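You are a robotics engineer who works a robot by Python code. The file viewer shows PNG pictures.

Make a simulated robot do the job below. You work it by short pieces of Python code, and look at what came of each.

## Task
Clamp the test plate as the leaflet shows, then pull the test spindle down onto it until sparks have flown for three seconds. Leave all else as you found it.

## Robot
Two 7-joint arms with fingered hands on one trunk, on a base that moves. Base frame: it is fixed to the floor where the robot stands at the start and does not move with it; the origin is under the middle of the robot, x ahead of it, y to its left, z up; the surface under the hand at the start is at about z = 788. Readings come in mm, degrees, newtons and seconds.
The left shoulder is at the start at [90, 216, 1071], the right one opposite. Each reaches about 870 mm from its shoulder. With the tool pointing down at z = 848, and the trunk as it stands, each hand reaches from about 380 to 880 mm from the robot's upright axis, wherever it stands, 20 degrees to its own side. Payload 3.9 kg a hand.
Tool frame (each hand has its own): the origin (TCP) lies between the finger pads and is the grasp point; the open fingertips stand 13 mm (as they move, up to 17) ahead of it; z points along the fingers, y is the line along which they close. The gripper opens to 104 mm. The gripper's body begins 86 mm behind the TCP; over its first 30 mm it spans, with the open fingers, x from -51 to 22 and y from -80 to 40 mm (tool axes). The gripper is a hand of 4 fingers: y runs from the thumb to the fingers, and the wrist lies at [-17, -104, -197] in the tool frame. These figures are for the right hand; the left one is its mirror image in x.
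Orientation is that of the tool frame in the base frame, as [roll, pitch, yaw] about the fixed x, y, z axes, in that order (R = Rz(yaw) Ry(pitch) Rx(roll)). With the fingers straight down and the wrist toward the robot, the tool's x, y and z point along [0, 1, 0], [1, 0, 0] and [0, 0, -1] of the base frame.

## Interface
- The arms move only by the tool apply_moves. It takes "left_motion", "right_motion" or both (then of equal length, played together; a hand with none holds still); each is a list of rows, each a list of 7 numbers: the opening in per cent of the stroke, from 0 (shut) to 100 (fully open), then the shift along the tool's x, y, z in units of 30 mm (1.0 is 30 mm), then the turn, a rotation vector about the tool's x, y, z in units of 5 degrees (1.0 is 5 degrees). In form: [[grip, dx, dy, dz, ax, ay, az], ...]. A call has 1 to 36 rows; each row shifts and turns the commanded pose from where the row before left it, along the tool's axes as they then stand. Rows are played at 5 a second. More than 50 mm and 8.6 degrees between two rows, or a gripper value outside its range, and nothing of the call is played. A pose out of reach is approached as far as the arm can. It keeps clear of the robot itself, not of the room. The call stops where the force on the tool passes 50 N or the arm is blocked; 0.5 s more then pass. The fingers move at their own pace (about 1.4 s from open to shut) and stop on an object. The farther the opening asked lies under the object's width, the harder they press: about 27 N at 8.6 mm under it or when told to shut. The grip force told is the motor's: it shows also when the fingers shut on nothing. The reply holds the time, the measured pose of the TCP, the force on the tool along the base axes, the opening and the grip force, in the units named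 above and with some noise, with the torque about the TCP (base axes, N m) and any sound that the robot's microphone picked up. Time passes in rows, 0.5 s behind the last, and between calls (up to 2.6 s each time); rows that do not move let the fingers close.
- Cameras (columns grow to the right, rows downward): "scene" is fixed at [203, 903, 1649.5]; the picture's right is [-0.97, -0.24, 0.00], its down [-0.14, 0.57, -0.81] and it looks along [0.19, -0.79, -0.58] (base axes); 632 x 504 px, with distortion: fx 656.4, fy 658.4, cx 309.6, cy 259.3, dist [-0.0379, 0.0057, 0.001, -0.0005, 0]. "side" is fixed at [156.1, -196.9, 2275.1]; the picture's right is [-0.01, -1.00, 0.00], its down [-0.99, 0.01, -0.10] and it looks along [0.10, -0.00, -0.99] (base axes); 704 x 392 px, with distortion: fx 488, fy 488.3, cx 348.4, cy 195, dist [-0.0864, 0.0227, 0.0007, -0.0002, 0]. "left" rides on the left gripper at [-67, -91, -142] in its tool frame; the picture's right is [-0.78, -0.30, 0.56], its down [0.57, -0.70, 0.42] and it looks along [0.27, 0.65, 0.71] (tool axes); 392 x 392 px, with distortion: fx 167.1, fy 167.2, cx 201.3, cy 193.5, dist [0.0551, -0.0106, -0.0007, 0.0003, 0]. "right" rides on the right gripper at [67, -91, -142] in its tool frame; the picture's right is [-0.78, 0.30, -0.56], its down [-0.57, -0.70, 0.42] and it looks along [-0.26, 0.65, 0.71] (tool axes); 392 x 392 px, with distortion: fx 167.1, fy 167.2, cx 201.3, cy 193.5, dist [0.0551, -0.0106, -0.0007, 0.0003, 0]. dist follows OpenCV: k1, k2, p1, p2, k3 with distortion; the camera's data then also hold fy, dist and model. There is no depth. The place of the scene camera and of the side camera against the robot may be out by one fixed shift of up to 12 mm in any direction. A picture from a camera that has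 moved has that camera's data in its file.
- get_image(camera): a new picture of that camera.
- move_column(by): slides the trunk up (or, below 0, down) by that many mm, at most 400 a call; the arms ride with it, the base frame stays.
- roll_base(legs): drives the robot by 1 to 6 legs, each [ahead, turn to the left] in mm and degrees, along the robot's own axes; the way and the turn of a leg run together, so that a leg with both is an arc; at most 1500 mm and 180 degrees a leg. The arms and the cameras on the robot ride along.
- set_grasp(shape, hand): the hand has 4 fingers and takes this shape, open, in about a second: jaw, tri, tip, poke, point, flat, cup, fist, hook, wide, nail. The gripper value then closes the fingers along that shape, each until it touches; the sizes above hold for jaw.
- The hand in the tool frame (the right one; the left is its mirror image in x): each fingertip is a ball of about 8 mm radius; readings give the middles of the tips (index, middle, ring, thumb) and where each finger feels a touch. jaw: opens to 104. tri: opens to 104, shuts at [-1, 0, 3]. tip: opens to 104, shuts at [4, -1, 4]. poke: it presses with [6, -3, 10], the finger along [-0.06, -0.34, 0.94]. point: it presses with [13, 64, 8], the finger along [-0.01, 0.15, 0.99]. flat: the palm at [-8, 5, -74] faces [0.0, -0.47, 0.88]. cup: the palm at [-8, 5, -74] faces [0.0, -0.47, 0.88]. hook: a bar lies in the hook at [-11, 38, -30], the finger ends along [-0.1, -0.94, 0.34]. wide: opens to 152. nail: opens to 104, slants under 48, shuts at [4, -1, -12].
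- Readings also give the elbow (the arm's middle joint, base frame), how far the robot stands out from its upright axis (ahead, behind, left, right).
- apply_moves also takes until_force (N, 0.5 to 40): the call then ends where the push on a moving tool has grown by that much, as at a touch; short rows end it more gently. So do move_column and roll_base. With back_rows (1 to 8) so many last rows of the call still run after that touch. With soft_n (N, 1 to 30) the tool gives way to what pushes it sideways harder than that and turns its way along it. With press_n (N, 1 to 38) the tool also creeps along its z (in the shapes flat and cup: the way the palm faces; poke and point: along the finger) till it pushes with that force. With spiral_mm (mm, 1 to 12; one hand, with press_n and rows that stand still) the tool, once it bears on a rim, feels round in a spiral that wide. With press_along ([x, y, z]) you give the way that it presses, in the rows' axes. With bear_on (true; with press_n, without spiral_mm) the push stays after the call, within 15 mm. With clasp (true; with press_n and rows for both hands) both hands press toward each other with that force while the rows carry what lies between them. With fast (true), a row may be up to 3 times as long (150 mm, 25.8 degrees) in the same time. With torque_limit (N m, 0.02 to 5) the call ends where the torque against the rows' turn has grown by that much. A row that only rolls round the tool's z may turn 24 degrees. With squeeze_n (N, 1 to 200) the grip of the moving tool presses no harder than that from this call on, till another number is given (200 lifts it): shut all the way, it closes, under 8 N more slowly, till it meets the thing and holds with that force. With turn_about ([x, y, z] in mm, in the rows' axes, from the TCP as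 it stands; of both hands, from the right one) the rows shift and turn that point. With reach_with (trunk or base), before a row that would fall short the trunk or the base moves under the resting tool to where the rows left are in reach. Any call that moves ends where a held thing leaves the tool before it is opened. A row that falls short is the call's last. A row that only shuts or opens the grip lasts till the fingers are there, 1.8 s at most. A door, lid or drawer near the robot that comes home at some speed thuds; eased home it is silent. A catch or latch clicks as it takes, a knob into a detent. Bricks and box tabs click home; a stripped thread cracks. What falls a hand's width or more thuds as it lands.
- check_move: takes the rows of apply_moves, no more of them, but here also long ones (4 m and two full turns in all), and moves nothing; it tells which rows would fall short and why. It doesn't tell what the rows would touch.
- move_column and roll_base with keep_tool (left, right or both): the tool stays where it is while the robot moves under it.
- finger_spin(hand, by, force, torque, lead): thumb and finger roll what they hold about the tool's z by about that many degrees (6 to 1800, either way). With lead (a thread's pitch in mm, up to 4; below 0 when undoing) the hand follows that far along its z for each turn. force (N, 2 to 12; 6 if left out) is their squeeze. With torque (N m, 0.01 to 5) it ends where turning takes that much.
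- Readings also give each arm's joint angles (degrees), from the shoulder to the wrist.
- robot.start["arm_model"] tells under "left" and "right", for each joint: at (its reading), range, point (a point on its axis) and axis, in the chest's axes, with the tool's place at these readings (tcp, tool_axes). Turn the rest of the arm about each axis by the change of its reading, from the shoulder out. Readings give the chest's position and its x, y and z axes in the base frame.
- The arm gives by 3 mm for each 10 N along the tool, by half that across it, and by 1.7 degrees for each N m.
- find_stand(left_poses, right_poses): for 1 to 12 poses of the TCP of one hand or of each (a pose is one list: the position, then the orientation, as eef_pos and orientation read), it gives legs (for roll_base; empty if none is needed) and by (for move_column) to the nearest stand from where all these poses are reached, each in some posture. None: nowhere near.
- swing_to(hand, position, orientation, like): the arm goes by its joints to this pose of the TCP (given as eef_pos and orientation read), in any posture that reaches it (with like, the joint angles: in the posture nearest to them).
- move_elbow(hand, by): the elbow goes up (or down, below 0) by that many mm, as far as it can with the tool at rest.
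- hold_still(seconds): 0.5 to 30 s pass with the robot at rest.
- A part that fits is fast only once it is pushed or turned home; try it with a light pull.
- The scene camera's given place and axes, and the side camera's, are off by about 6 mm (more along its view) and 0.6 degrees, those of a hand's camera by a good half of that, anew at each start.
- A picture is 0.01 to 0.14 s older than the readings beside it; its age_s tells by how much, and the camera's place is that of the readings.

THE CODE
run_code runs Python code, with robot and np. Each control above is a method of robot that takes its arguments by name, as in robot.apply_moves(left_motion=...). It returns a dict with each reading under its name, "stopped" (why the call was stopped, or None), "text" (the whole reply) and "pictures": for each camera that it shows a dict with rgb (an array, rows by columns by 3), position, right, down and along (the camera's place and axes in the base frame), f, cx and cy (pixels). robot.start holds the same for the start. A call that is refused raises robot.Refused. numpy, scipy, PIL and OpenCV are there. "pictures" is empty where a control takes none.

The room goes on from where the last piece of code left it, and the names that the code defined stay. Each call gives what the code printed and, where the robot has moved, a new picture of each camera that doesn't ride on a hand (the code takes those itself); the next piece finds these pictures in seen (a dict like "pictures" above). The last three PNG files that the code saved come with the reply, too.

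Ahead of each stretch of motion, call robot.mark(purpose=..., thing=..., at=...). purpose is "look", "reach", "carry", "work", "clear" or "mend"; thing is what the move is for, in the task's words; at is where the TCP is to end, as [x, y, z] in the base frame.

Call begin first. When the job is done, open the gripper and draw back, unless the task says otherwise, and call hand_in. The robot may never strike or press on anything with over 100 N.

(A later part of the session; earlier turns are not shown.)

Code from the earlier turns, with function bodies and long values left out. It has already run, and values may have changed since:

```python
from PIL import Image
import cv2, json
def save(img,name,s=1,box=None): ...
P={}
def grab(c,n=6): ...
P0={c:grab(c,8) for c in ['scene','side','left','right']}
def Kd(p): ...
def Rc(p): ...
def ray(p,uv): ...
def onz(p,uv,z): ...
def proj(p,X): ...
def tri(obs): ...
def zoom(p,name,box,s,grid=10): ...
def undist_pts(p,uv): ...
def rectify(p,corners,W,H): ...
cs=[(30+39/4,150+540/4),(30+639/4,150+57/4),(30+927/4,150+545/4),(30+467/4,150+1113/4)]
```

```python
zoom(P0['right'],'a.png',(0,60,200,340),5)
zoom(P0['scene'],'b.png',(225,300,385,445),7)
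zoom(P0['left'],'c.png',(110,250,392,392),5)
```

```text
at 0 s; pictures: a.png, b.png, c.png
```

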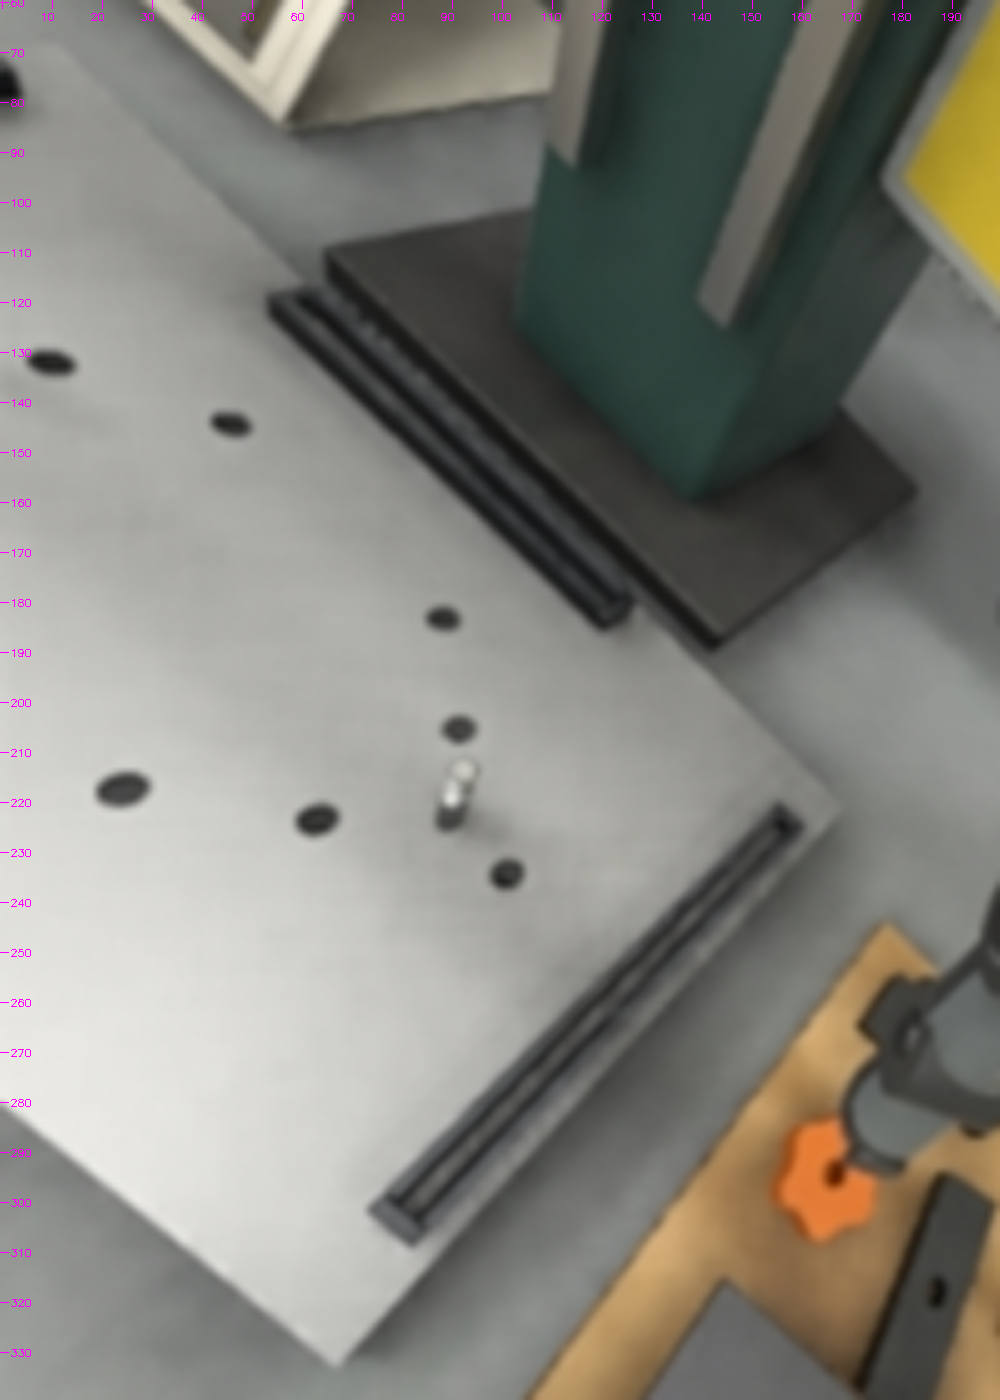

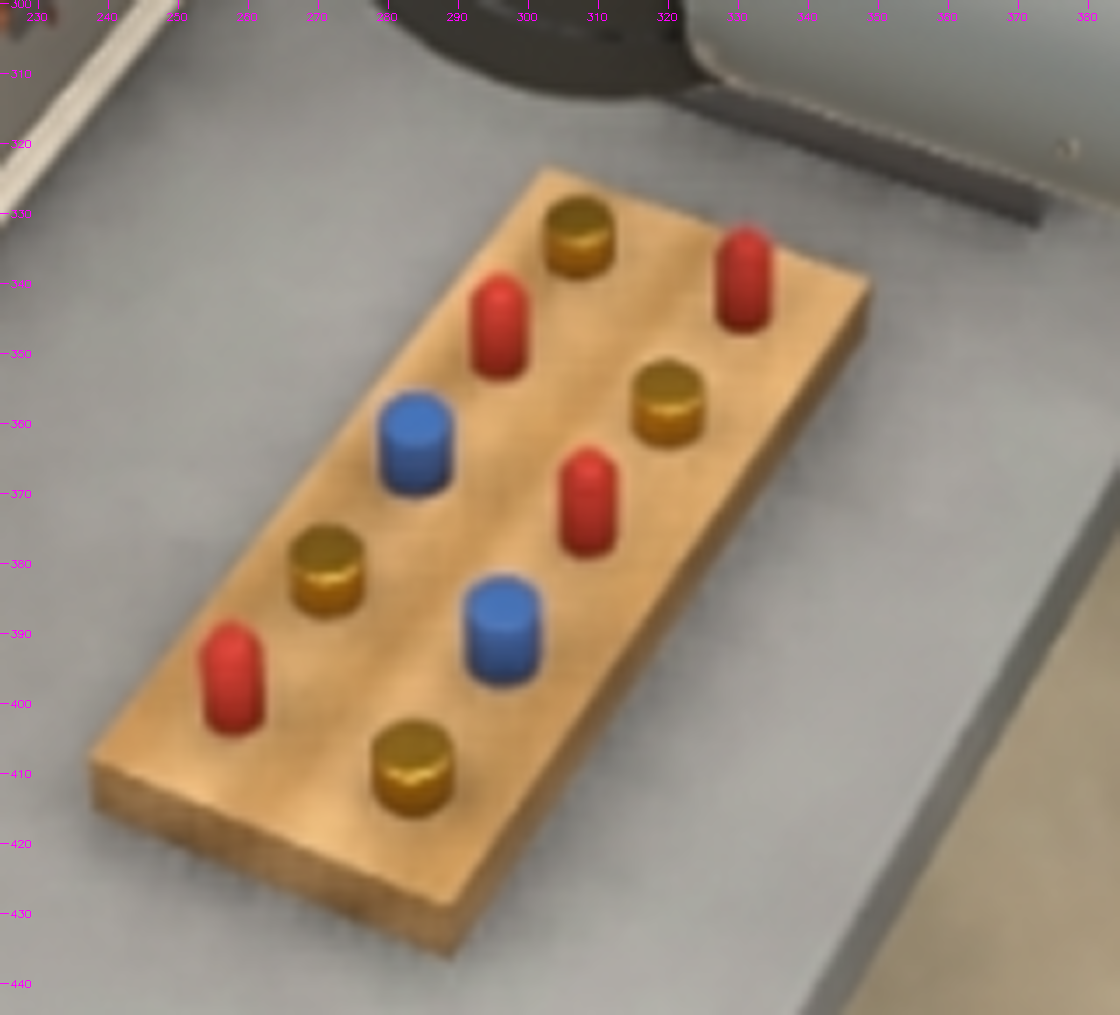

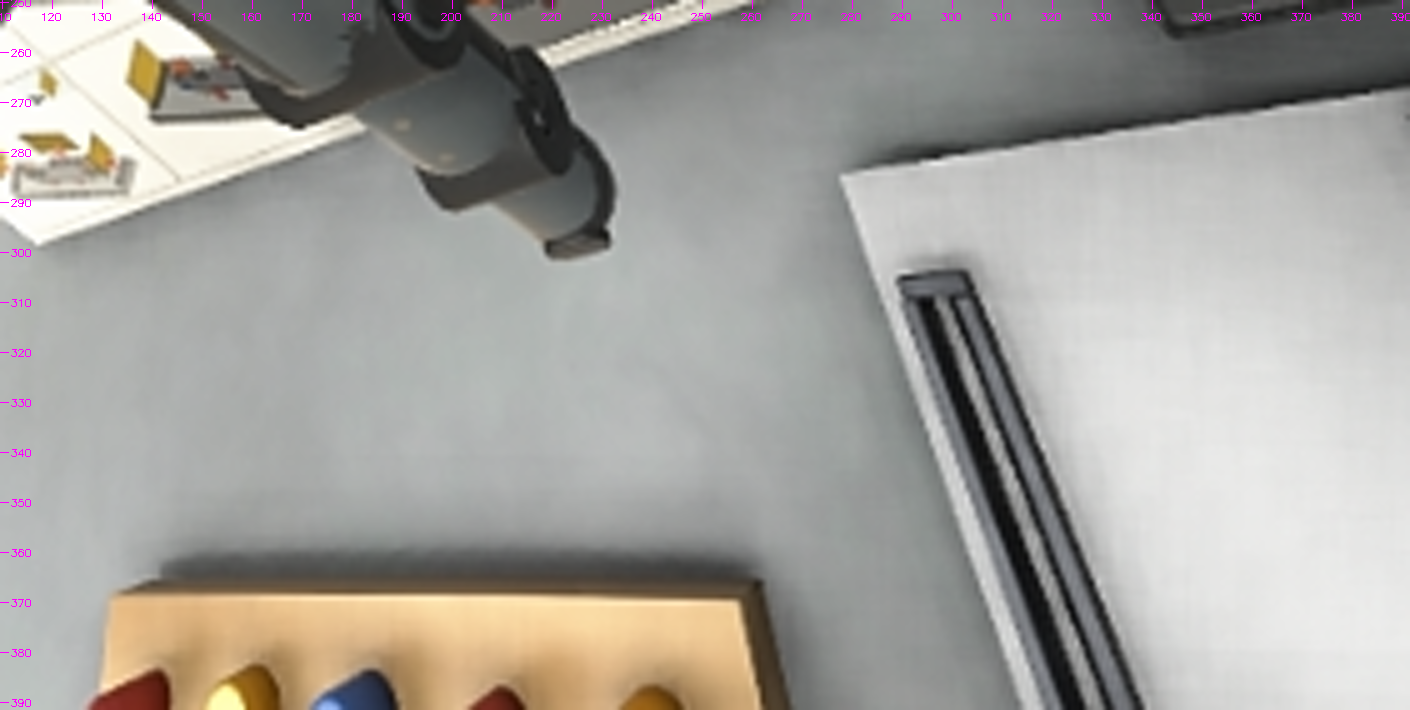

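```python
np.set_printoptions(suppress=True,precision=1,linewidth=160)
S,D,Lc,Rr=P0['scene'],P0['side'],P0['left'],P0['right']
def z2(box,s,x,y): return (box[0]+x/s-.5,box[1]+y/s-.5)
sb=lambda x,y:z2((280,20),5,x,y); sb2=lambda x,y:z2((225,300),7,x,y)
da=lambda x,y:z2((170,0),5,x,y); db=lambda x,y:z2((290,60),5,x,y)
ra=lambda x,y:z2((0,60),5,x,y); rb=lambda x,y:z2((70,230),6,x,y); lc=lambda x,y:z2((110,250),5,x,y)
F={
'heelR':[(S,sb(533,1033)),(D,db(636,636)),(Rr,ra(507,874))],
'restRb':[(S,sb(449,1072)),(D,db(565,582)),(Rr,ra(459,729))],
'restRf':[(S,sb(540,1098)),(D,db(550,655)),(Rr,ra(317,819))],
'pinRb':[(S,sb(370,1098)),(Rr,ra(443,618))],
'pinRf':[(S,sb(560,1152)),(Rr,ra(123,789))],
'studRtop':[(S,sb(521,967)),(Rr,ra(464,770))],
'baseRf':[(S,sb(790,1020)),(D,db(713,828)),(Rr,ra(335,1367))],
'baseRb':[(S,sb(392,915)),(D,db(780,496)),(Rr,ra(842,806))],
'baseLb':[(D,db(148,358)),(Lc,lc(840,175))],
'knob2':[(S,sb(674,718)),(D,db(1156,678)),(Rr,rb(1011,589))],
'knob1':[(S,sb(648,872)),(Rr,rb(583,388))],
'strap2':[(S,sb(689,843)),(Rr,rb(705,530))],
'plate_bl':[(S,sb(720,904)),(Rr,rb(448,513))],
'plate_fl':[(S,sb(860,938)),(Rr,rb(183,915))],
'plate_br':[(S,sb(841,733)),(D,db(1166,822))],
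'plate_fr':[(S,sb(973,764)),(D,db(1146,942))],
'rack_br':[(S,sb2(546,166)),(D,da(624,770)),(Lc,lc(741,600))],
'rack_bl':[(S,sb2(88,757)),(D,da(250,689)),(Lc,lc(110,593))],
'rack_fr':[(S,sb2(872,281)),(D,da(588,927))],
'rack_fl':[(S,sb2(448,905)),(D,da(211,842))],
'g_b5':[(S,sb2(579,218)),(D,da(566,795))],
'g_f4':[(S,sb2(668,382)),(D,da(474,858))],
'g_b2':[(S,sb2(326,548)),(D,da(349,747))],
'g_f1':[(S,sb2(413,745)),(D,da(258,810))],
'b_b3':[(S,sb2(415,418)),(D,da(420,762))],
'b_f2':[(S,sb2(502,603)),(D,da(327,825))],
'handleL':[(S,sb(725,180)),(D,db(308,641))],
'handleR':[(S,sb(825,88)),(D,db(568,698))],
'g1topL':[(S,sb(363,676)),(D,db(992,407))],
'g2topL':[(S,sb(276,657)),(D,db(1012,327))],
'g2topR':[(S,sb(392,553)),(D,db(1252,384)),(Rr,rb(1256,148))],
}
X0={}
for k,o in F.items():
    X,e=tri(o); X0[k]=X; print(k,X,e)
```

```text
heelR [ 340.2 -409.   806.9] [array([ 0.3, -0.1]), array([ 0.8, -2.1]), array([-4.3,  2.4])]
restRb [ 373.5 -367.1  806.5] [array([ 0.2, -0.1]), array([ 1., -2.]), array([-4.4,  1.7])]
restRf [ 329.5 -356.9  805.1] [array([0.1, 0.1]), array([ 0.9, -2.2]), array([-5.5,  2.7])]
pinRb [ 408.5 -340.2  805. ] [array([-1. , -0.6]), array([-1.2,  1.1])]
pinRf [ 318.2 -319.6  803.5] [array([-1.4, -0.4]), array([-2.3,  1.9])]
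studRtop [ 349.  -387.3  856.1] [array([-1.1, -0.5]), array([-1.6,  1.5])]
baseRf [ 223.6 -453.   803. ] [array([-0.1,  0.6]), array([ 0.7, -2.2]), array([-6.1,  6.8])]
baseRb [ 423.9 -497.2  810.4] [array([ 0.5, -0.8]), array([ 0.1, -1.8]), array([-2. ,  1.7])]
baseLb [ 524.9 -105.7  751.1] [array([-0.6, -0.7]), array([1.9, 0.9])]
knob2 [ 309.9 -720.2  819.6] [array([0.2, 0.1]), array([-0.4, -2.2]), array([-0.1,  4.2])]
knob1 [ 307.7 -555.3  817.4] [array([-1.1, -0.3]), array([-0.9,  1.9])]
strap2 [ 292.4 -613.8  803.9] [array([-1.2, -0.3]), array([-0.8,  2.2])]
plate_bl [ 270.5 -534.5  815.8] [array([-1.7, -0.3]), array([-1.5,  3.4])]
plate_fl [ 199.7 -519.   814.4] [array([-1.5,  0.2]), array([-1.8,  4.9])]
plate_br [ 218.3 -722.6  821. ] [array([0.9, 0.1]), array([-0. , -0.8])]
plate_fr [ 146.9 -707.7  819.3] [array([1. , 0.1]), array([-0. , -0.9])]
rack_br [447.5 -34.5 797.1] [array([0.8, 0.9]), array([ 0.3, -1.7]), array([1.2, 3.9])]
rack_bl [502.3 200.5 799.3] [array([0.5, 0.1]), array([-0.4, -1.9]), array([1. , 3.4])]
rack_fr [348.5 -11.6 797.5] [array([1.8, 0.4]), array([-0.1, -1.1])]
rack_fl [403.9 222.1 797.8] [array([1.8, 0.5]), array([-0.1, -1. ])]
g_b5 [427.5   0.2 813.5] [array([1.7, 0.5]), array([-0.1, -1.1])]
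g_f4 [389.6  56.  813.6] [array([1.9, 0.5]), array([-0.1, -1.2])]
g_b2 [459.2 133.7 813.4] [array([1.9, 0.5]), array([-0.1, -1.1])]
g_f1 [421.  189.4 812.3] [array([1.9, 0.5]), array([-0.1, -1.1])]
b_b3 [448.4  88.9 818.1] [array([1.9, 0.5]), array([-0.1, -1.2])]
b_f2 [410.4 145.3 818.1] [array([2. , 0.5]), array([-0.1, -1.2])]
handleL [ 276.3 -203.8 1285.6] [array([0.6, 0.1]), array([-0. , -0.5])]
handleR [ 251.3 -309.4 1287.3] [array([0.4, 0.1]), array([-0. , -0.4])]
g1topL [ 461.1 -609.7  879.7] [array([1.1, 0.3]), array([-0.1, -1. ])]
g2topL [ 509.9 -624.7  877.3] [array([1.2, 0.3]), array([-0.1, -1.1])]
g2topR [ 475.9 -765.3  878.3] [array([0.5, 0. ]), array([-0.7, -1.5]), array([0.5, 1.6])]
at 0 s; pictures: none, as the robot has not moved
```

```python
zoom(S,'a.png',(360,150,490,230),11)
zoom(D,'b.png',(150,0,620,290),3,20)
zoom(S,'c.png',(0,0,632,504),2.2,40)
```

```text
at 0 s; pictures: a.png, b.png, c.png
```

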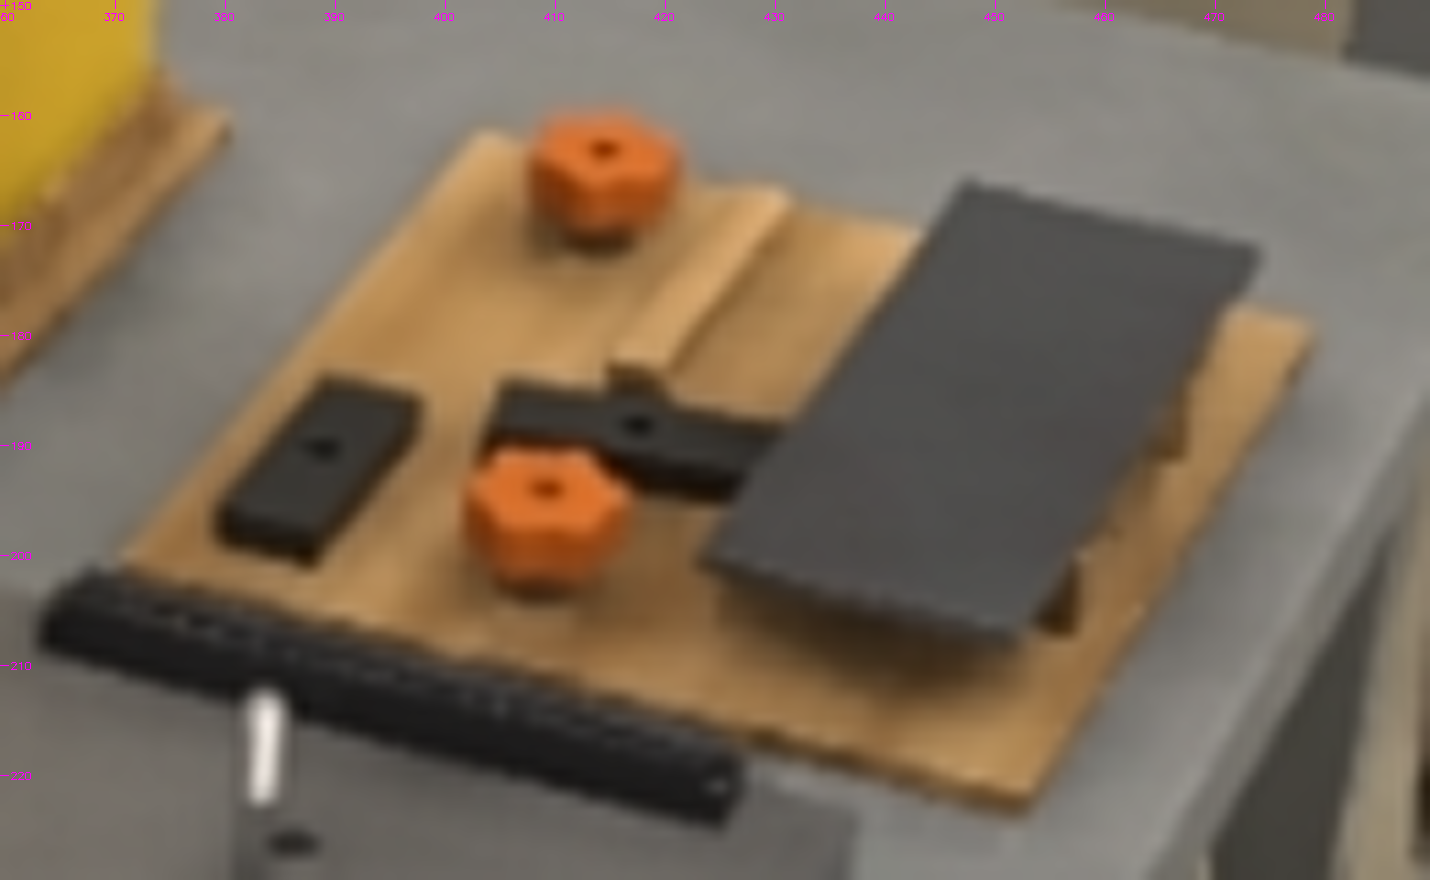

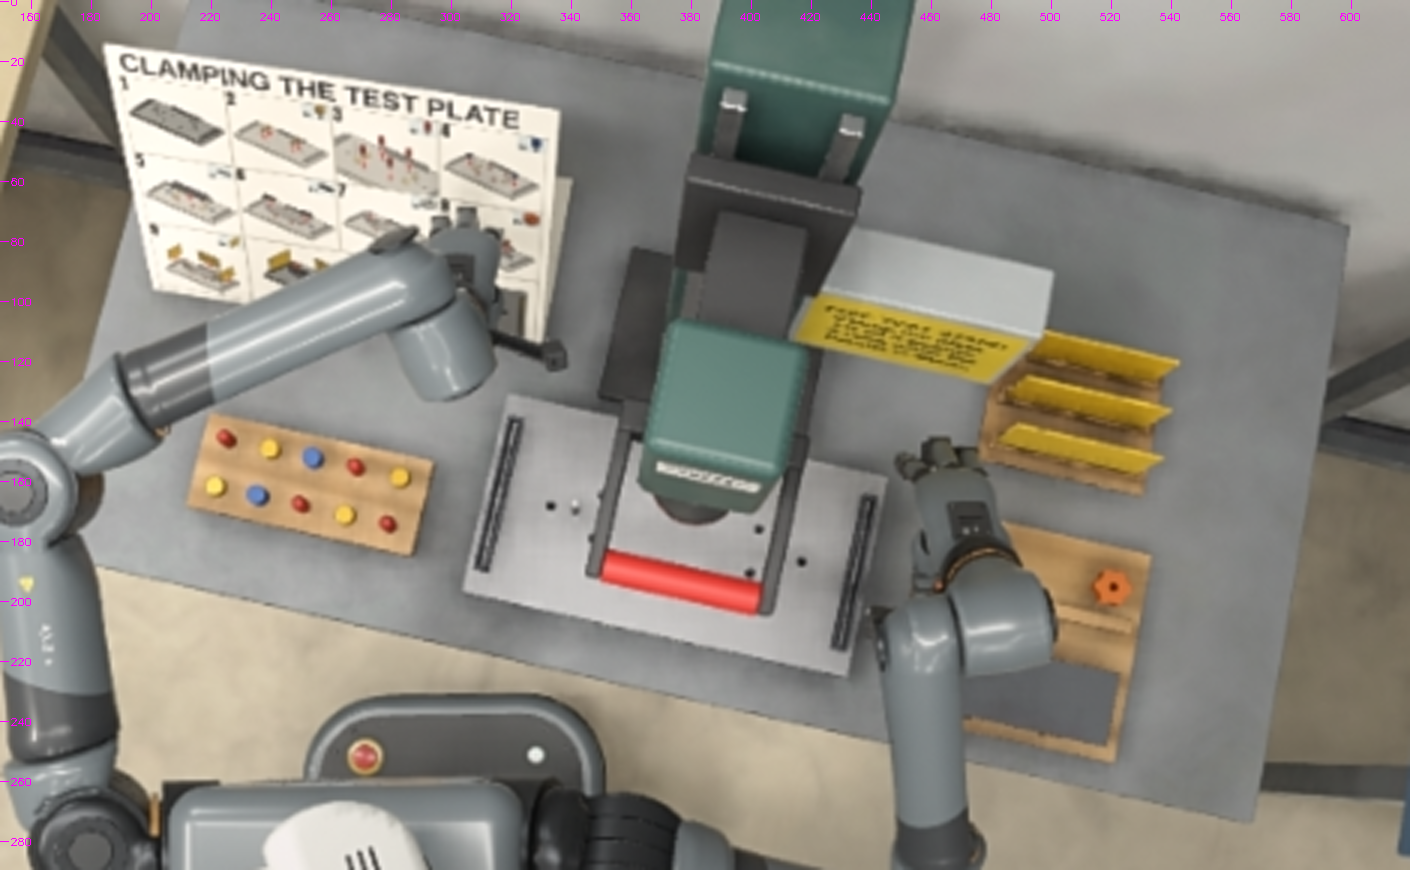

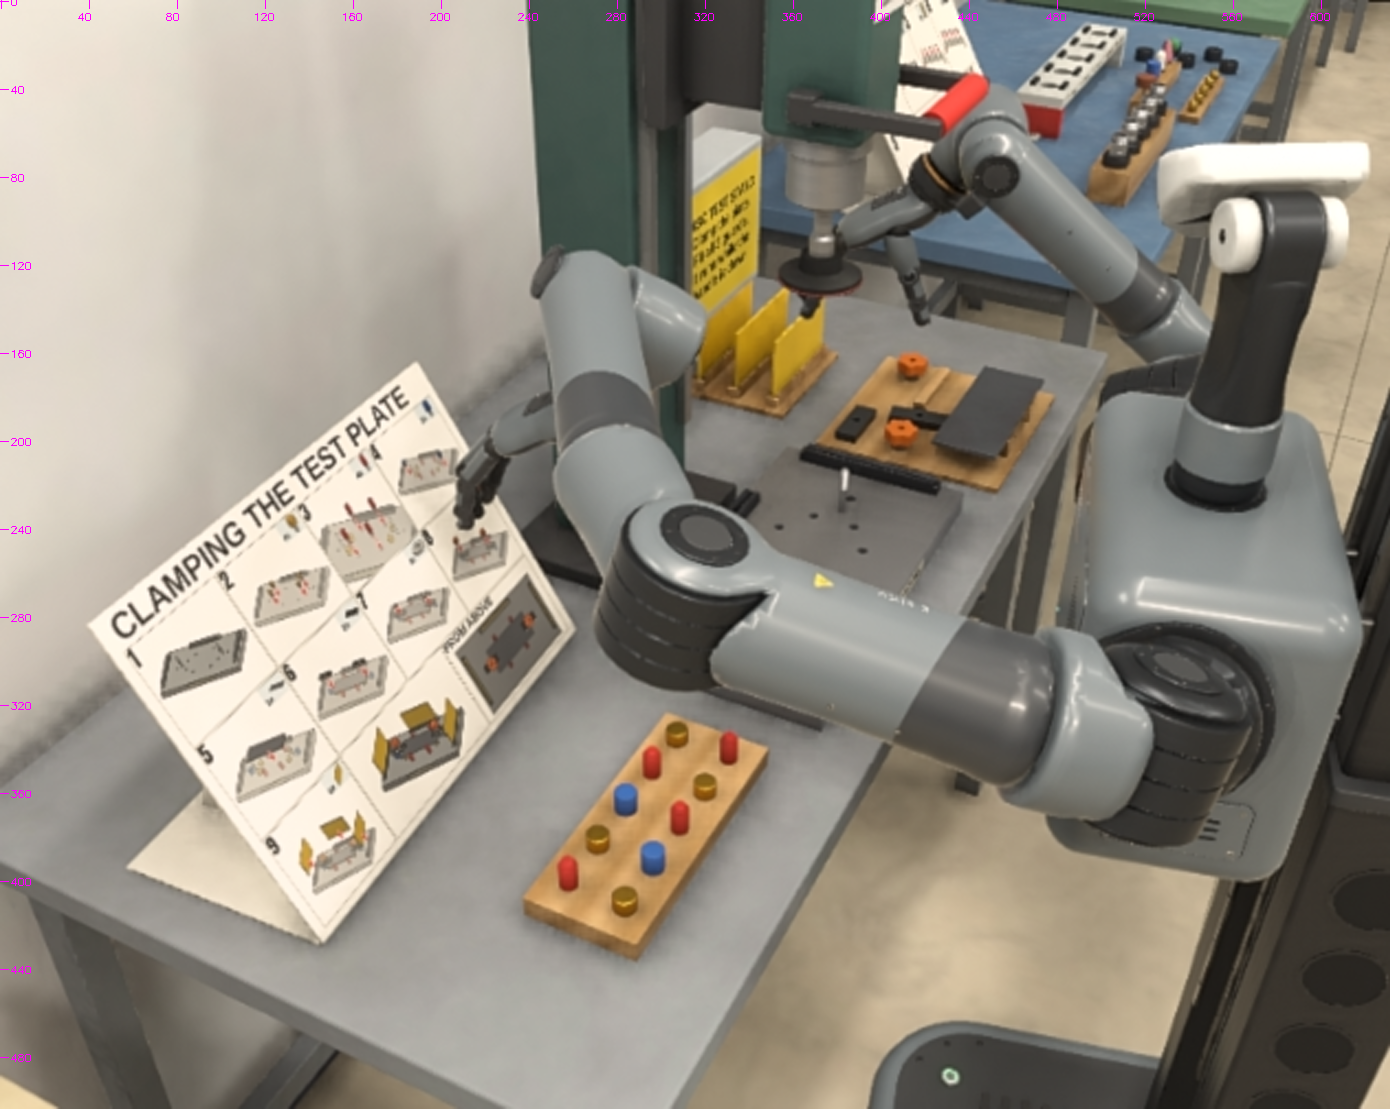

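```python
cen=(X0['heelR']+onz(D,db(218,543),807))/2
d=X0['rack_bl']-X0['rack_br']; print('rack ang',np.degrees(np.arctan2(-d[0],d[1])))
d=onz(D,db(218,543),807)-onz(D,db(636,636),807); print('heel ang',np.degrees(np.arctan2(-d[0],d[1])),np.linalg.norm(d))
for k,uv in dict(heelL=db(218,543),heelR=db(636,636),restRb=db(565,582),restRf=db(550,655),Lb=db(148,358),Lf=db(72,686),Rb=db(780,496),Rf=db(713,828)).items(): print(k,onz(D,uv,807))
print(cen)
# spindle axis above the centre
for nm,uv in dict(disc=sb(465,540),discL=sb(372,530),discR=sb(558,530),quill=sb(478,350),headbot=sb(450,220)).items():
    v=ray(S,uv);o=S['position']; t=(cen[1]-o[1])/v[1]; print(nm,o+v*t)
for nm,o in dict(signbr=[(S,sb(320,535)),(D,db(955,340))],signtr=[(S,sb(330,215)),(D,db(1040,262)),(Rr,(943/2.5,281/2.5))],signbl=[(D,db(617,268)),(Rr,ra(880,180))],
    leafTR=[(S,cs[1]),(D,da(835,184))],leafTL=[(S,cs[0]),(D,da(72,72))],leafBL=[(S,cs[3]),(D,da(157,484))],leafBR=[(S,cs[2]),(Rr,ra(283,125)),(Lc,(280,243))]).items():
    print(nm,tri(o))
help(robot.find_stand); help(robot.apply_moves)
```

```text
rack ang -13.121942689659946
heel ang -13.309430924792347 260.2402008278221
heelL [ 393.6 -153.1  807. ]
heelR [ 333.7 -406.3  807. ]
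restRb [ 367.3 -363.9  807. ]
restRf [ 322.7 -353.7  807. ]
Lb [ 509.2 -111.   807. ]
Lf [307.2 -64.  807. ]
Rb [ 419.1 -497.3  807. ]
Rf [ 216.7 -449.9  807. ]
[ 366.9 -281.1  806.9]
disc [ 369.2 -281.1 1110.8]
discL [ 406.1 -281.1 1110.9]
discR [ 333.2 -281.1 1118.9]
quill [ 368.4 -281.1 1188.2]
headbot [ 381.7 -281.1 1237. ]
signbr (array([ 477.2, -562.1,  977.1]), [array([1.1, 0.3]), array([-0.1, -1. ])])
signtr (array([ 477.1, -560.6, 1135.7]), [array([1.1, 0.7]), array([-0.3, -1.3]), array([ 1.7, -0. ])])
signbl (array([ 513.8, -378.5,  987.7]), [array([ 0.9, -0.3]), array([-1.7, -0.7])])
leafTR (array([ 712. , -171.4, 1042.6]), [array([0.9, 0.3]), array([-0.1, -0.7])])
leafTL (array([ 786.8,  242.4, 1039.1]), [array([1. , 0.4]), array([-0.2, -0.6])])
leafBL (array([637.2, 267.1, 783.4]), [array([1.8, 0.5]), array([-0.2, -1. ])])
leafBR (array([ 572.4, -149.1,  783.3]), [array([-1.6, -1.1]), array([-1.8,  0.7]), array([0.7, 0. ])])
Help on function call in module __main__:

call(**given)

Help on function call in module __main__:

call(**given)
at 0 s; pictures: none, as the robot has not moved
```

```python
from scipy.spatial.transform import Rotation as Rot
from scipy.optimize import least_squares
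AM=robot.start['arm_model']
def fk(h,q):
    m=AM[h]; R=np.eye(3); t=np.zeros(3); pts=[]; axs=[]
    for i in range(7):
        p=R@np.array(m['point'][i])+t; a=R@np.array(m['axis'][i]); a/=np.linalg.norm(a); pts.append(p); axs.append(a)
        Q=Rot.from_rotvec(a*np.radians(q[i]-m['at'][i])).as_matrix()
        R=Q@R; t=Q@(t-p)+p
    return R@np.array(m['tcp'])+t, R@np.array(m['tool_axes']).T, np.array(pts), np.array(axs)
def Rz(a): return Rot.from_euler('z',a,degrees=True).as_matrix()
def Rdown(psi): return Rot.from_euler('xyz',[180,0,90+psi],degrees=True).as_matrix()
def eul(R): return Rot.from_matrix(R).as_euler('xyz',degrees=True)
def ik(h,p,R,q0,stand,zc=1047.,iters=80):
    Rb=Rz(stand[2]); pc=Rb.T@(np.array(p)-[stand[0],stand[1],zc]); Rcn=Rb.T@R
    rg=np.array(AM[h]['range']); q=np.array(q0,float); mid=rg.mean(1); half=(rg[:,1]-rg[:,0])/2
    for it in range(iters):
        t,Rt,pts,axs=fk(h,q); e=np.r_[pc-t,200*Rot.from_matrix(Rcn@Rt.T).as_rotvec()]
        J=np.vstack([np.cross(axs,t-pts).T,200*axs.T])
        Ji=J.T@np.linalg.inv(J@J.T+100*np.eye(6)); n=np.linalg.norm(e); 
        dq=np.degrees(Ji@(e*min(1,80/max(n,1e-6)))); x=(q-mid)/half
        if it<iters-10: dq+=(np.eye(7)-Ji@J)@(-8*x**5)
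        q=np.clip(q+dq,rg[:,0]+1,rg[:,1]-1)
    return q,n,np.min(np.minimum(q-rg[:,0],rg[:,1]-q)),(Rb@pts.T).T+[stand[0],stand[1],zc]
ANG=-13.2; C=np.array([367,-281,0.]); EV=Rz(ANG)[:,0]; EU=Rz(ANG)[:,1]
def W(v,u,z): return C+EV*v+EU*u+[0,0,z]
def Fx(X): X=np.array(X,float); return np.array([(X-C)@EV,(X-C)@EU,X[2]])
for k,X in X0.items(): print(k,Fx(X))
qL=robot.start['left_joint angles']; qR=robot.start['right_joint angles']
tasks=[('left',(-20,480,830),0),('left',(30,290,830),0),('left',(0,-130,830),-30),('left',(-46,44,830),-20),('left',(0,130,830),0),
('right',(-75,-365,830),0),('right',(0,-350,815),0),('right',(-5,-340,815),90),('right',(0,0,830),0),('right',(0,106,850),0),('right',(0,106,850),30),('right',(275,-365,880),0),('right',(95,0,900),0),('right',(0,-190,900),90),('right',(0,190,900),90)]
for st in [(0,0,0),(0,0,-25),tuple(W(-480,0,0)[:2])+(ANG,),tuple(W(-480,80,0)[:2])+(-22,)]:
    print(st)
    for h,p,ps in tasks:
        q,n,mg,pts=ik(h,W(*p),Rdown(ANG+ps),qL if h=='left' else qR,st)
        print('  ',h,p,ps,round(n,1),round(mg),q,Fx(pts[3]))
```

```text
heelR [   3.2 -130.8  806.9]
restRb [ 26.  -82.3 806.5]
restRf [-19.1 -82.4 805.1]
pinRb [ 54.  -48.2 805. ]
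pinRf [-38.7 -48.7 803.5]
studRtop [   6.8 -107.6  856.1]
baseRf [-100.3 -200.2  803. ]
baseRb [ 104.8 -197.5  810.4]
baseLb [113.7 206.7 751.1]
knob2 [  44.7 -440.6  819.6]
knob1 [   4.9 -280.6  817.4]
strap2 [   3.4 -341.1  803.9]
plate_bl [ -36.1 -268.9  815.8]
plate_fl [-108.5 -269.9  814.4]
plate_br [ -44.  -463.9  821. ]
plate_fr [-116.8 -465.7  819.3]
rack_br [ 22.1 258.4 797.1]
rack_bl [ 21.8 499.7 799.3]
rack_fr [-79.6 258.1 797.5]
rack_fl [-79.  498.3 797.8]
g_b5 [ -5.3 287.6 813.5]
g_f4 [-55.  333.3 813.6]
g_b2 [ -5.  424.8 813.4]
g_f1 [-54.8 470.3 812.3]
b_b3 [ -5.2 378.8 818.1]
b_f2 [-55.1 425.  818.1]
handleL [-105.9   54.5 1285.6]
handleR [-106.2  -54.  1287.3]
g1topL [ 166.6 -298.5  879.7]
g2topL [ 217.6 -302.   877.3]
g2topR [ 216.6 -446.6  878.3]
(0, 0, 0)
   left (-20, 480, 830) 0 0.0 13 [  72.7   98.1  -75.7  131.2 -110.3   48.5 -131.3] [-375.7  705.8 1129.6]
   left (30, 290, 830) 0 0.0 25 [  99.9   55.   -91.4  119.2 -116.7   63.4  -97.5] [-177.2  607.4 1155.5]
   left (0, -130, 830) -30 0.0 6 [ 118.2  -16.9  -87.1   51.9  -94.5   52.9 -121.7] [-146.4  258.9 1122.9]
   left (-46, 44, 830) -20 0.0 37 [ 117.3   14.1  -90.2  101.  -108.4   59.9  -90.5] [-117.4  396.9 1188. ]
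   left (0, 130, 830) 0 0.0 39 [ 115.4   23.5  -94.1  104.8 -108.2   66.9  -79.8] [-120.   445.8 1192.9]
   right (-75, -365, 830) 0 0.0 18 [-36.8  30.2  66.9 125.6  70.2 -88.5 -16.5] [-431.3 -199.3  860.7]
   right (0, -350, 815) 0 0.0 23 [-31.5  37.5  55.6 120.7  63.5 -83.1  -9.8] [-390.3 -222.8  864.3]
   right (-5, -340, 815) 90 0.0 12 [ -35.8   75.5   42.7   85.   117.5 -102.6  -94.6] [-309.8 -300.7 1010.1]
   right (0, 0, 830) 0 163.2 1 [-28.2  45.9   3.1 143.   20.2 -94.   48.2] [-356.6 -234.1  866.2]
   right (0, 106, 850) 0 154.7 1 [   9.5   72.1  -25.7  143.    31.5 -100.9   84.6] [-183.5 -260.9  955.8]
   right (0, 106, 850) 30 166.3 1 [-19.   85.6   7.4 143.   49.3 -66.4  55. ] [-248.4 -295.9 1025.9]
   right (275, -365, 880) 0 0.0 53 [ 22.6  83.8  -9.6  64.9  83.6 -62.   -4.8] [-159.7 -265.8 1031.9]
   right (95, 0, 900) 0 11.8 1 [-20.3  97.1  21.6 143.   61.2 -70.5  71.7] [-232.1 -289.8 1088.1]
   right (0, -190, 900) 90 0.0 15 [ -35.    71.3   54.2  114.3  122.5 -100.3  -64.8] [-321.  -298.6  997.4]
   right (0, 190, 900) 90 0.0 3 [ 37.9  74.6 -24.1 141.2  98.2 -68.   -6.8] [-110.9 -232.4 1012.3]
(0, 0, -25)
   left (-20, 480, 830) 0 9.3 1 [  51.7  146.   -77.9  143.   -97.4   23.2 -140.6] [-368.7  611.  1225.3]
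   left (30, 290, 830) 0 0.0 3 [  78.9   93.8  -77.6  140.5 -120.5   71.   -94.6] [-141.6  626.  1132.6]
   left (0, -130, 830) -30 0.0 36 [ 110.7   13.3  -93.4   78.7 -104.6   60.1 -100.7] [ -43.   252.2 1154.2]
   left (-46, 44, 830) -20 0.0 24 [ 112.2   38.6  -95.3  119.7 -112.3   69.7  -75.8] [ -26.8  371.7 1196. ]
   left (0, 130, 830) 0 0.0 19 [ 109.9   51.2  -98.6  124.9 -112.    76.8  -67.2] [ -31.   437.1 1193.1]
   right (-75, -365, 830) 0 0.0 22 [-22.1  63.   29.3 121.9  72.6 -70.3  -0.6] [-506.8 -288.4  934.4]
   right (0, -350, 815) 0 0.0 30 [ -9.2  77.5   8.2 114.3  73.3 -57.7   8.9] [-453.3 -321.5  986.3]
   right (-5, -340, 815) 90 0.0 18 [ 41.9  78.1 -34.7  76.5 121.  -97.  -93.1] [-319.5 -326.3 1029.5]
   right (0, 0, 830) 0 20.1 1 [ 34.9  62.7 -47.8 143.   34.4 -85.5  67.7] [-295.9 -300.   947.1]
   right (0, 106, 850) 0 0.0 2 [ 69.8  53.6 -74.5 142.2  41.7 -88.5  91.6] [-180.7 -253.1 1028.5]
   right (0, 106, 850) 30 0.0 3 [ 51.9  55.3 -57.2 141.4  47.1 -75.1  50.9] [-224.6 -272.9  970.3]
   right (275, -365, 880) 0 1.1 19 [ 81.4  41.3 -56.1  20.7  87.9 -59.2 -20.1] [-130.2 -194.4 1068.5]
   right (95, 0, 900) 0 25.2 1 [-56.  146.   60.8 122.6  72.5 -44.4  79.1] [-278.4 -238.4 1214.4]
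   right (0, -190, 900) 90 0.0 24 [ 41.5  80.9 -25.  104.1 125.2 -90.6 -66.1] [-329.5 -329.2 1044.2]
   right (0, 190, 900) 90 0.0 23 [ 71.8  44.3 -55.3 120.6  97.8 -67.2 -14.3] [-149.2 -218.2 1028.4]
(np.float64(-100.31787337911692), np.float64(-171.39158234688526), -13.2)
   left (-20, 480, 830) 0 64.5 1 [ 110.8  126.8 -129.5  104.8  -78.7   37.1 -171. ] [-454.2  495.8 1115.3]
   left (30, 290, 830) 0 0.0 25 [  68.3  102.5  -75.3  118.8 -105.7   45.7 -135.9] [-339.6  496.2 1132.2]
   left (0, -130, 830) -30 0.0 45 [ 104.3   35.   -92.8   99.  -109.1   52.7 -112.6] [-114.2  252.8 1154.9]
   left (-46, 44, 830) -20 0.0 14 [  92.1   69.5  -86.6  129.9 -118.    59.7 -108.7] [-189.6  415.6 1138.5]
   left (0, 130, 830) 0 0.0 17 [  87.1   79.   -84.5  126.9 -118.9   64.9 -103.2] [-227.1  449.3 1131.8]
   right (-75, -365, 830) 0 27.5 1 [-29.8  57.1  23.7 143.   50.2 -75.   29.3] [-503.2 -466.9  916.6]
   right (0, -350, 815) 0 0.0 9 [-16.8  79.2   6.2 134.7  51.3 -61.4  44.1] [-426.1 -508.1  994.2]
   right (-5, -340, 815) 90 0.0 31 [ 16.5  78.8 -10.1 105.7 115.8 -83.6 -66.9] [-335.8 -501.1 1000.3]
   right (0, 0, 830) 0 0.0 12 [ 73.7  50.3 -79.3 132.2  42.1 -88.7  99.6] [-141.  -365.9 1036.4]
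   right (0, 106, 850) 0 250.8 1 [-59.3 146.   70.7 126.2  65.6 -63.  121.4] [-249.  -389.6 1210.7]
   right (0, 106, 850) 30 206.2 1 [-61.3 146.   67.3 124.5  57.7 -41.8  93.8] [-245.7 -392.2 1203.8]
   right (275, -365, 880) 0 0.0 60 [ 72.5  64.3 -67.2  70.3  76.5 -54.7  25.7] [-180.1 -419.2 1066. ]
   right (95, 0, 900) 0 159.6 1 [-61.4 146.   69.6 113.7  72.6 -56.3  95.4] [-245.7 -391.8 1204.3]
   right (0, -190, 900) 90 0.0 26 [ 40.9  76.4 -24.2 118.5 115.7 -78.2 -41.6] [-272.4 -482.9 1026. ]
   right (0, 190, 900) 90 283.6 1 [-62.9 146.   82.4 104.1 129.8 -33.2 -18.2] [-245.1 -390.4 1205.1]
(np.float64(-82.04980377026446), np.float64(-93.50527011703244), -22)
   left (-20, 480, 830) 0 12.4 1 [  78.4  137.2 -103.9  120.8  -82.5   30.2 -171. ] [-437.   545.2 1157.6]
   left (30, 290, 830) 0 0.0 16 [  66.5  106.6  -72.   128.3 -112.7   52.3 -119.4] [-284.5  552.5 1140.5]
   left (0, -130, 830) -30 0.0 51 [ 105.2   31.3  -93.5   92.9 -108.8   56.3 -106.9] [ -80.7  254.6 1154.4]
   left (-46, 44, 830) -20 0.0 16 [  97.7   62.9  -90.   128.3 -118.7   65.9  -95.1] [-113.3  413.4 1152.8]
   left (0, 130, 830) 0 0.0 15 [  92.6   74.9  -88.7  128.5 -119.4   72.   -89.9] [-147.2  466.4 1143.5]
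   right (-75, -365, 830) 0 0.0 11 [-20.4  71.1  17.7 132.8  62.2 -64.9  22.8] [-524.2 -418.   963.5]
   right (0, -350, 815) 0 0.0 21 [  5.2  86.  -13.2 122.8  62.6 -52.9  33.9] [-448.7 -440.9 1023.3]
   right (-5, -340, 815) 90 0.0 25 [ 40.8  73.6 -31.9  88.1 117.3 -89.8 -78.1] [-339.9 -424.4 1011.2]
   right (0, 0, 830) 0 0.0 12 [ 67.8  52.8 -74.5 132.5  40.  -83.5  87.5] [-217.6 -349.  1018.3]
   right (0, 106, 850) 0 224.3 1 [-59.9 146.   69.9 127.8  61.6 -58.  114.2] [-310.4 -341.2 1208.7]
   right (0, 106, 850) 30 0.0 20 [ 67.3  38.2 -67.7 123.5  45.7 -75.4  59.4] [-182.2 -292.7  989. ]
   right (275, -365, 880) 0 295.7 1 [-65.  146.   60.5  46.7 135.7 -37.5  -3.4] [-303.6 -349.7 1189. ]
   right (95, 0, 900) 0 160.4 1 [-61.7 146.   69.1 112.3  72.9 -50.   86.7] [-307.9 -343.5 1203.2]
   right (0, -190, 900) 90 0.0 31 [ 51.9  71.2 -33.9 106.3 118.3 -84.3 -52.9] [-307.9 -414.5 1031.4]
   right (0, 190, 900) 90 0.0 45 [ 78.5  25.3 -58.4  99.1  91.7 -67.8 -13.3] [-144.7 -220.3 1026.7]
at 0 s; pictures: none, as the robot has not moved
```

```python
import time
def rod(a,th):
    x,y,z=a;c=np.cos(th);s=np.sin(th);k=1-c
    return np.array([[c+x*x*k,x*y*k-z*s,x*z*k+y*s],[y*x*k+z*s,c+y*y*k,y*z*k-x*s],[z*x*k-y*s,z*y*k+x*s,c+z*z*k]])
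AMn={h:(np.array(m['point']),np.array(m['axis'])/np.linalg.norm(m['axis'],axis=1)[:,None],np.array(m['at']),np.array(m['tcp']),np.array(m['tool_axes']).T) for h,m in AM.items()}
def fk(h,q):
    Pp,A,at,tcp,T=AMn[h]; R=np.eye(3); t=np.zeros(3); pts=np.zeros((7,3)); axs=np.zeros((7,3))
    for i in range(7):
        p=R@Pp[i]+t; a=R@A[i]; pts[i]=p; axs[i]=a
        Q=rod(a,np.radians(q[i]-at[i])); R=Q@R; t=Q@(t-p)+p
    return R@tcp+t,R@T,pts,axs
seedsR=[[70,50,-75,125,42,-85,90],[10,75,-10,110,70,-60,20],[60,50,-50,100,100,-75,-30]]
seedsL=[[100,40,-90,105,-110,60,-100],[20,75,-10,115,-70,60,-30],[70,60,-60,110,-60,70,-70]]
def best(h,p,R,st,zc=1047):
    o=[ik(h,p,R,s,st,zc,50) for s in (seedsL if h=='left' else seedsR)]
    return max(o,key=lambda r:r[2]-5*r[1])
tasks=[('left',(-55,470,820),20),('left',(-5,290,820),0),('left',(0,-130,830),0),('left',(-46,44,830),0),('left',(0,130,830),0),
('right',(-75,-365,830),0),('right',(50,-300,805),0),('right',(3,-340,805),90),('right',(0,0,830),0),('right',(0,106,850),0),('right',(0,106,850),30),('right',(168,-372,870),0),('right',(268,-372,870),0),('right',(95,0,900),0),('right',(0,-190,900),90),('right',(0,190,900),90)]
t0=time.time()
for v,u,hd in [(-520,0,0),(-560,0,0),(-600,0,0),(-540,80,0),(-540,80,-10),(-500,150,-15),(-540,150,-15),(-540,190,-20)]:
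    st=tuple(W(v,u,0)[:2])+(ANG+hd,)
    out=[]
    for h,p,ps in tasks:
        q,n,mg,pts=best(h,W(*p),Rdown(ANG+ps),st); out.append('%4d'%(mg if n<2 else -n))
    print((v,u,hd),np.array(st),' '.join(out))
print(time.time()-t0)
```

```text
(-520, 0, 0) [-139.3 -162.3  -13.2]   26   27   47   22   25    4   22   34   20   30   30   52   51   36   34   47
(-560, 0, 0) [-178.2 -153.1  -13.2]   29   34   46   30   34   11   31   36   27   32   38   60  -15   38   40   42
(-600, 0, 0) [-217.1 -144.   -13.2]   28   30   44   38   43   17   40   31   35   35   47   60 -475   41   36   36
(-540, 80, 0) [-140.5  -79.8  -13.2]   28   27   32   36   35   16   32   30   16   25   24   63  -24   35   36   50
(-540, 80, -10) [-140.5  -79.8  -23.2]   23   21   44   27   26   20   40   25   25   34   34   60  -85   42   32   42
(-500, 150, -15) [-85.5 -20.8 -28.2]    7   10   39   28   21   27   42   19   17   24   24   53 -1064   37   28   49
(-540, 150, -15) [-124.5  -11.7  -28.2]   15   17   39   34   28   33   51   11   26   31   32   -4 -212   45   25   45
(-540, 190, -20) [-115.3   27.3  -33.2]    9   15   38   36   29   43   61  -59   30   33   35  -55 -275   48   19   42
3.551297187805176
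at 0 s; pictures: none, as the robot has not moved
```

```python
LAST={'r':robot.start}; GRIP={'left':100.,'right':100.}
def Rof(o): return Rot.from_euler('xyz',o,degrees=True).as_matrix()
def read(n=4):
    rs=[robot.get_image(camera='side') for i in range(n)]; LAST['r']=rs[-1]; return rs
def avgpose(rs,h):
    return np.mean([r[h+'_eef_pos'] for r in rs],0), Rot.from_euler('xyz',[r[h+'_orientation'] for r in rs],degrees=True).mean().as_matrix()
def pose(h,n=4): return avgpose(read(n),h)
def path(p0,R0,wps,vmax=40,wmax=7,acc=14,rnd=25,n=None):
    # wps: list of (p,R); corners rounded, trapezoid speed; returns dense poses per row
    Ps=[np.array(p0,float)]+[np.array(w[0],float) for w in wps]; Rs=[R0]+[w[1] for w in wps]
    k=vmax/wmax; pts=[];rv=[]
    rvs=[np.zeros(3)]
    for R in Rs[1:]: rvs.append(np.degrees(Rot.from_matrix(R@R0.T).as_rotvec())*k)
    Q=np.c_[np.array(Ps),np.array(rvs)]
    dense=[Q[0]]
    for i in range(1,len(Q)-1):
        a=Q[i-1]-Q[i];b=Q[i+1]-Q[i];la=np.linalg.norm(a);lb=np.linalg.norm(b)
        r_=rnd[i-1] if hasattr(rnd,'__len__') else rnd
        A=Q[i]+a/max(la,1e-9)*min(r_,la*(.5 if i>1 else 1));B=Q[i]+b/max(lb,1e-9)*min(r_,lb*(.5 if i<len(Q)-2 else 1))
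        for t in np.linspace(0,1,12): dense.append((1-t)**2*A+2*t*(1-t)*Q[i]+t*t*B)
    dense.append(Q[-1]); dense=np.array(dense); dd=np.diff(dense,axis=0)
    s=np.r_[0,np.cumsum(np.maximum(np.linalg.norm(dd[:,:3],axis=1),np.linalg.norm(dd[:,3:],axis=1))+1e-9)]; L=s[-1]
    N=1
    while True:
        i=np.arange(N)+.5; v=np.minimum(vmax,acc*np.minimum(i,N-i)+1)
        if (n is None and v.sum()>=L) or (n is not None and N>=n): break
        N+=1
    ss=np.cumsum(v)/v.sum()*L
    out=np.array([np.interp(ss,s,dense[:,j]) for j in range(6)]).T
    return [(o[:3],Rot.from_rotvec(np.radians(o[3:]/k)).as_matrix()@R0) for o in out]
def torows(p0,R0,poses,g0,g1=None,gspan=(0,1)):
    rows=[];p=np.array(p0,float);R=R0;N=len(poses)
    for i,(q,Q) in enumerate(poses):
        f=np.clip(((i+1)/N-gspan[0])/max(gspan[1]-gspan[0],1e-6),0,1)
        g=g0 if g1 is None else g0+(g1-g0)*f
        rows.append([float(g)]+list(map(float,R.T@(q-p)/30))+list(map(float,np.degrees(Rot.from_matrix(R.T@Q).as_rotvec())/5))); p=q;R=Q
    return rows
def rep(r,h):
    LAST['r']=r
    print('t',r['t'],h,'F',np.round(Fx(r[h+'_eef_pos']),1),'base',r[h+'_eef_pos'],r[h+'_orientation'],'force',r[h+'_wrist_force'],'w',r[h+'_gripper_width'],'ff',r[h+'_finger_force'],'stop',r['stopped'])
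    print('   q',r[h+'_joint angles'],'elbowF',Fx(r[h+'_elbow']))
    std=set(robot.start.keys())
    ex={k:v for k,v in r.items() if k not in std}
    if ex: print('   extra',ex)
def go(h,wps,g=None,gspan=(0,.7),check=True,start=None,tail=0,pk={},**kw):
    p0,R0=start if start is not None else pose(h)
    poses=path(p0,R0,wps,**pk); rows=torows(p0,R0,poses,GRIP[h],g,gspan)
    rows+=[[rows[-1][0],0,0,0,0,0,0]]*tail
    assert len(rows)<=36,len(rows)
    if check:
        c=robot.check_move(**{h+'_motion':rows})
        if check=='only': print(len(rows),c['text']); return c
        LAST['check']=c
    r=robot.apply_moves(**{h+'_motion':rows},**kw); GRIP[h]=rows[-1][0]; rep(r,h); return r
c=go('left',[((480,60,965),Rdown(0)),((440,260,965),Rdown(10))],check='only')
print(c.keys())
```

```text
Traceback (most recent call last):
  File "code10", line 56, in <module>
    c=go('left',[((480,60,965),Rdown(0)),((440,260,965),Rdown(10))],check='only')
  File "code10", line 47, in go
    p0,R0=start if start is not None else pose(h)
                                          ~~~~^^^
  File "code10", line 8, in pose
    def pose(h,n=4): return avgpose(read(n),h)
                            ~~~~~~~^^^^^^^^^^^
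  File "code10", line 7, in avgpose
    return np.mean([r[h+'_eef_pos'] for r in rs],0), Rot.from_euler('xyz',[r[h+'_orientation'] for r in rs],degrees=True).mean().as_matrix()
                    ~^^^^^^^^^^^^^^
KeyError: 'left_eef_pos'
at 0 s; pictures: none, as the robot has not moved
```

```python
r=robot.get_image(camera='left'); print({k:v for k,v in r.items() if k!='pictures'})
ps=np.array([robot.get_image(camera='left')['pictures']['left']['position'] for i in range(6)]); print(ps)
c=robot.check_move(left_motion=[[100,0,-1,0,0,0,0]]); print(c)
```

```text
{'stopped': None, 'text': 'taken', 'taken': ''}
[[ 485.7 -168.9 1096.2]
 [ 485.7 -168.9 1096.2]
 [ 485.7 -168.9 1096.2]
 [ 485.7 -168.9 1096.2]
 [ 485.7 -168.9 1096.2]
 [ 485.7 -168.9 1096.2]]
{'stopped': None, 'text': 'every row is in reach\nleft fingertips at the last pose, as now bent (base frame): [[607.0, -113.0, 952.0], [608.0, -90.0, 951.0], [608.0, -66.0, 955.0], [488.0, -101.0, 954.0]]', 'every row is in reach': '', 'left fingertips at the last pose, as now bent (base frame)': [[607.0, -113.0, 952.0], [608.0, -90.0, 951.0], [608.0, -66.0, 955.0], [488.0, -101.0, 954.0]], 'pictures': {}}
at 0 s; pictures: scene, side
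```

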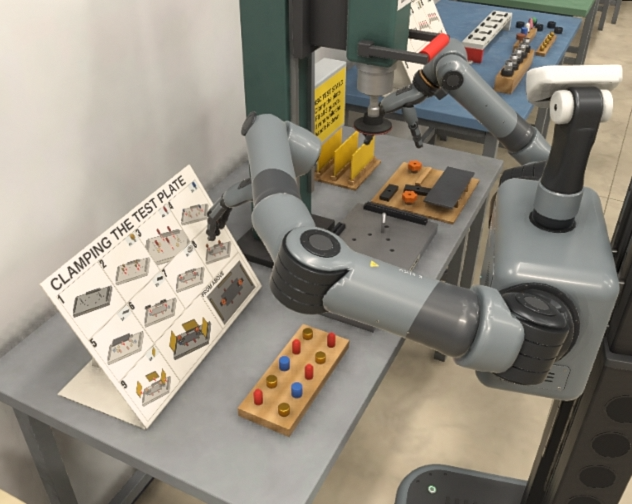

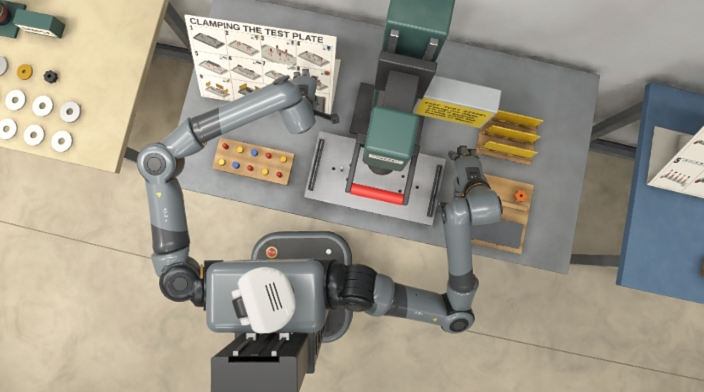

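```python
def pose(h): 
    r=LAST['r']; return np.array(r[h+'_eef_pos'],float),Rof(r[h+'_orientation'])
IM={}
def shot(h,name,n=6):
    p=grab(h,n); p['tool']=pose(h); p['h']=h; p['rd']=LAST['r']; IM[name]=p; return p
LAST['r']=robot.start
for h in ('left','right'):
    P0[h]['tool']=pose(h); P0[h]['h']=h; IM[h[0]+'0']=P0[h]
robot.mark(purpose='reach',thing='brass rest pins in the rack',at=[450,270,965])
c=go('left',[((500,20,965),Rdown(0)),((450,270,965),Rdown(0))],check='only',pk=dict(rnd=60))
r=go('left',[((500,20,965),Rdown(0)),((450,270,965),Rdown(0))],pk=dict(rnd=60))
p=shot('left','l1'); save(p,'a.png',3)
print(p['position'],p['tool'][1].T@(p['position']-p['tool'][0]))
```

```text
13 every row is in reach
left fingertips at the last pose, as now bent (base frame): [[510.0, 259.0, 961.0], [511.0, 282.0, 960.0], [511.0, 306.0, 964.0], [391.0, 271.0, 963.0]]
t 3.0 left F [-43.3 557.2 964.4] base [452.1, 271.4, 964.4] [-180.0, 0.0, 90.1] force [-0.2, -0.1, 0.4] w 103.8 ff 0.0 stop None
   q [81.5, 116.9, -67.7, 128.2, -86.3, 60.1, -143.4] elbowF [-463.2  684.3 1164.6]
   extra {"left joints allow a turn about the tool's z of": [10.0, -330.0]}
[ 359.6  203.1 1106.6] [ -68.1  -92.6 -142.2]
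at 3 s; pictures: scene, side, a.png
```

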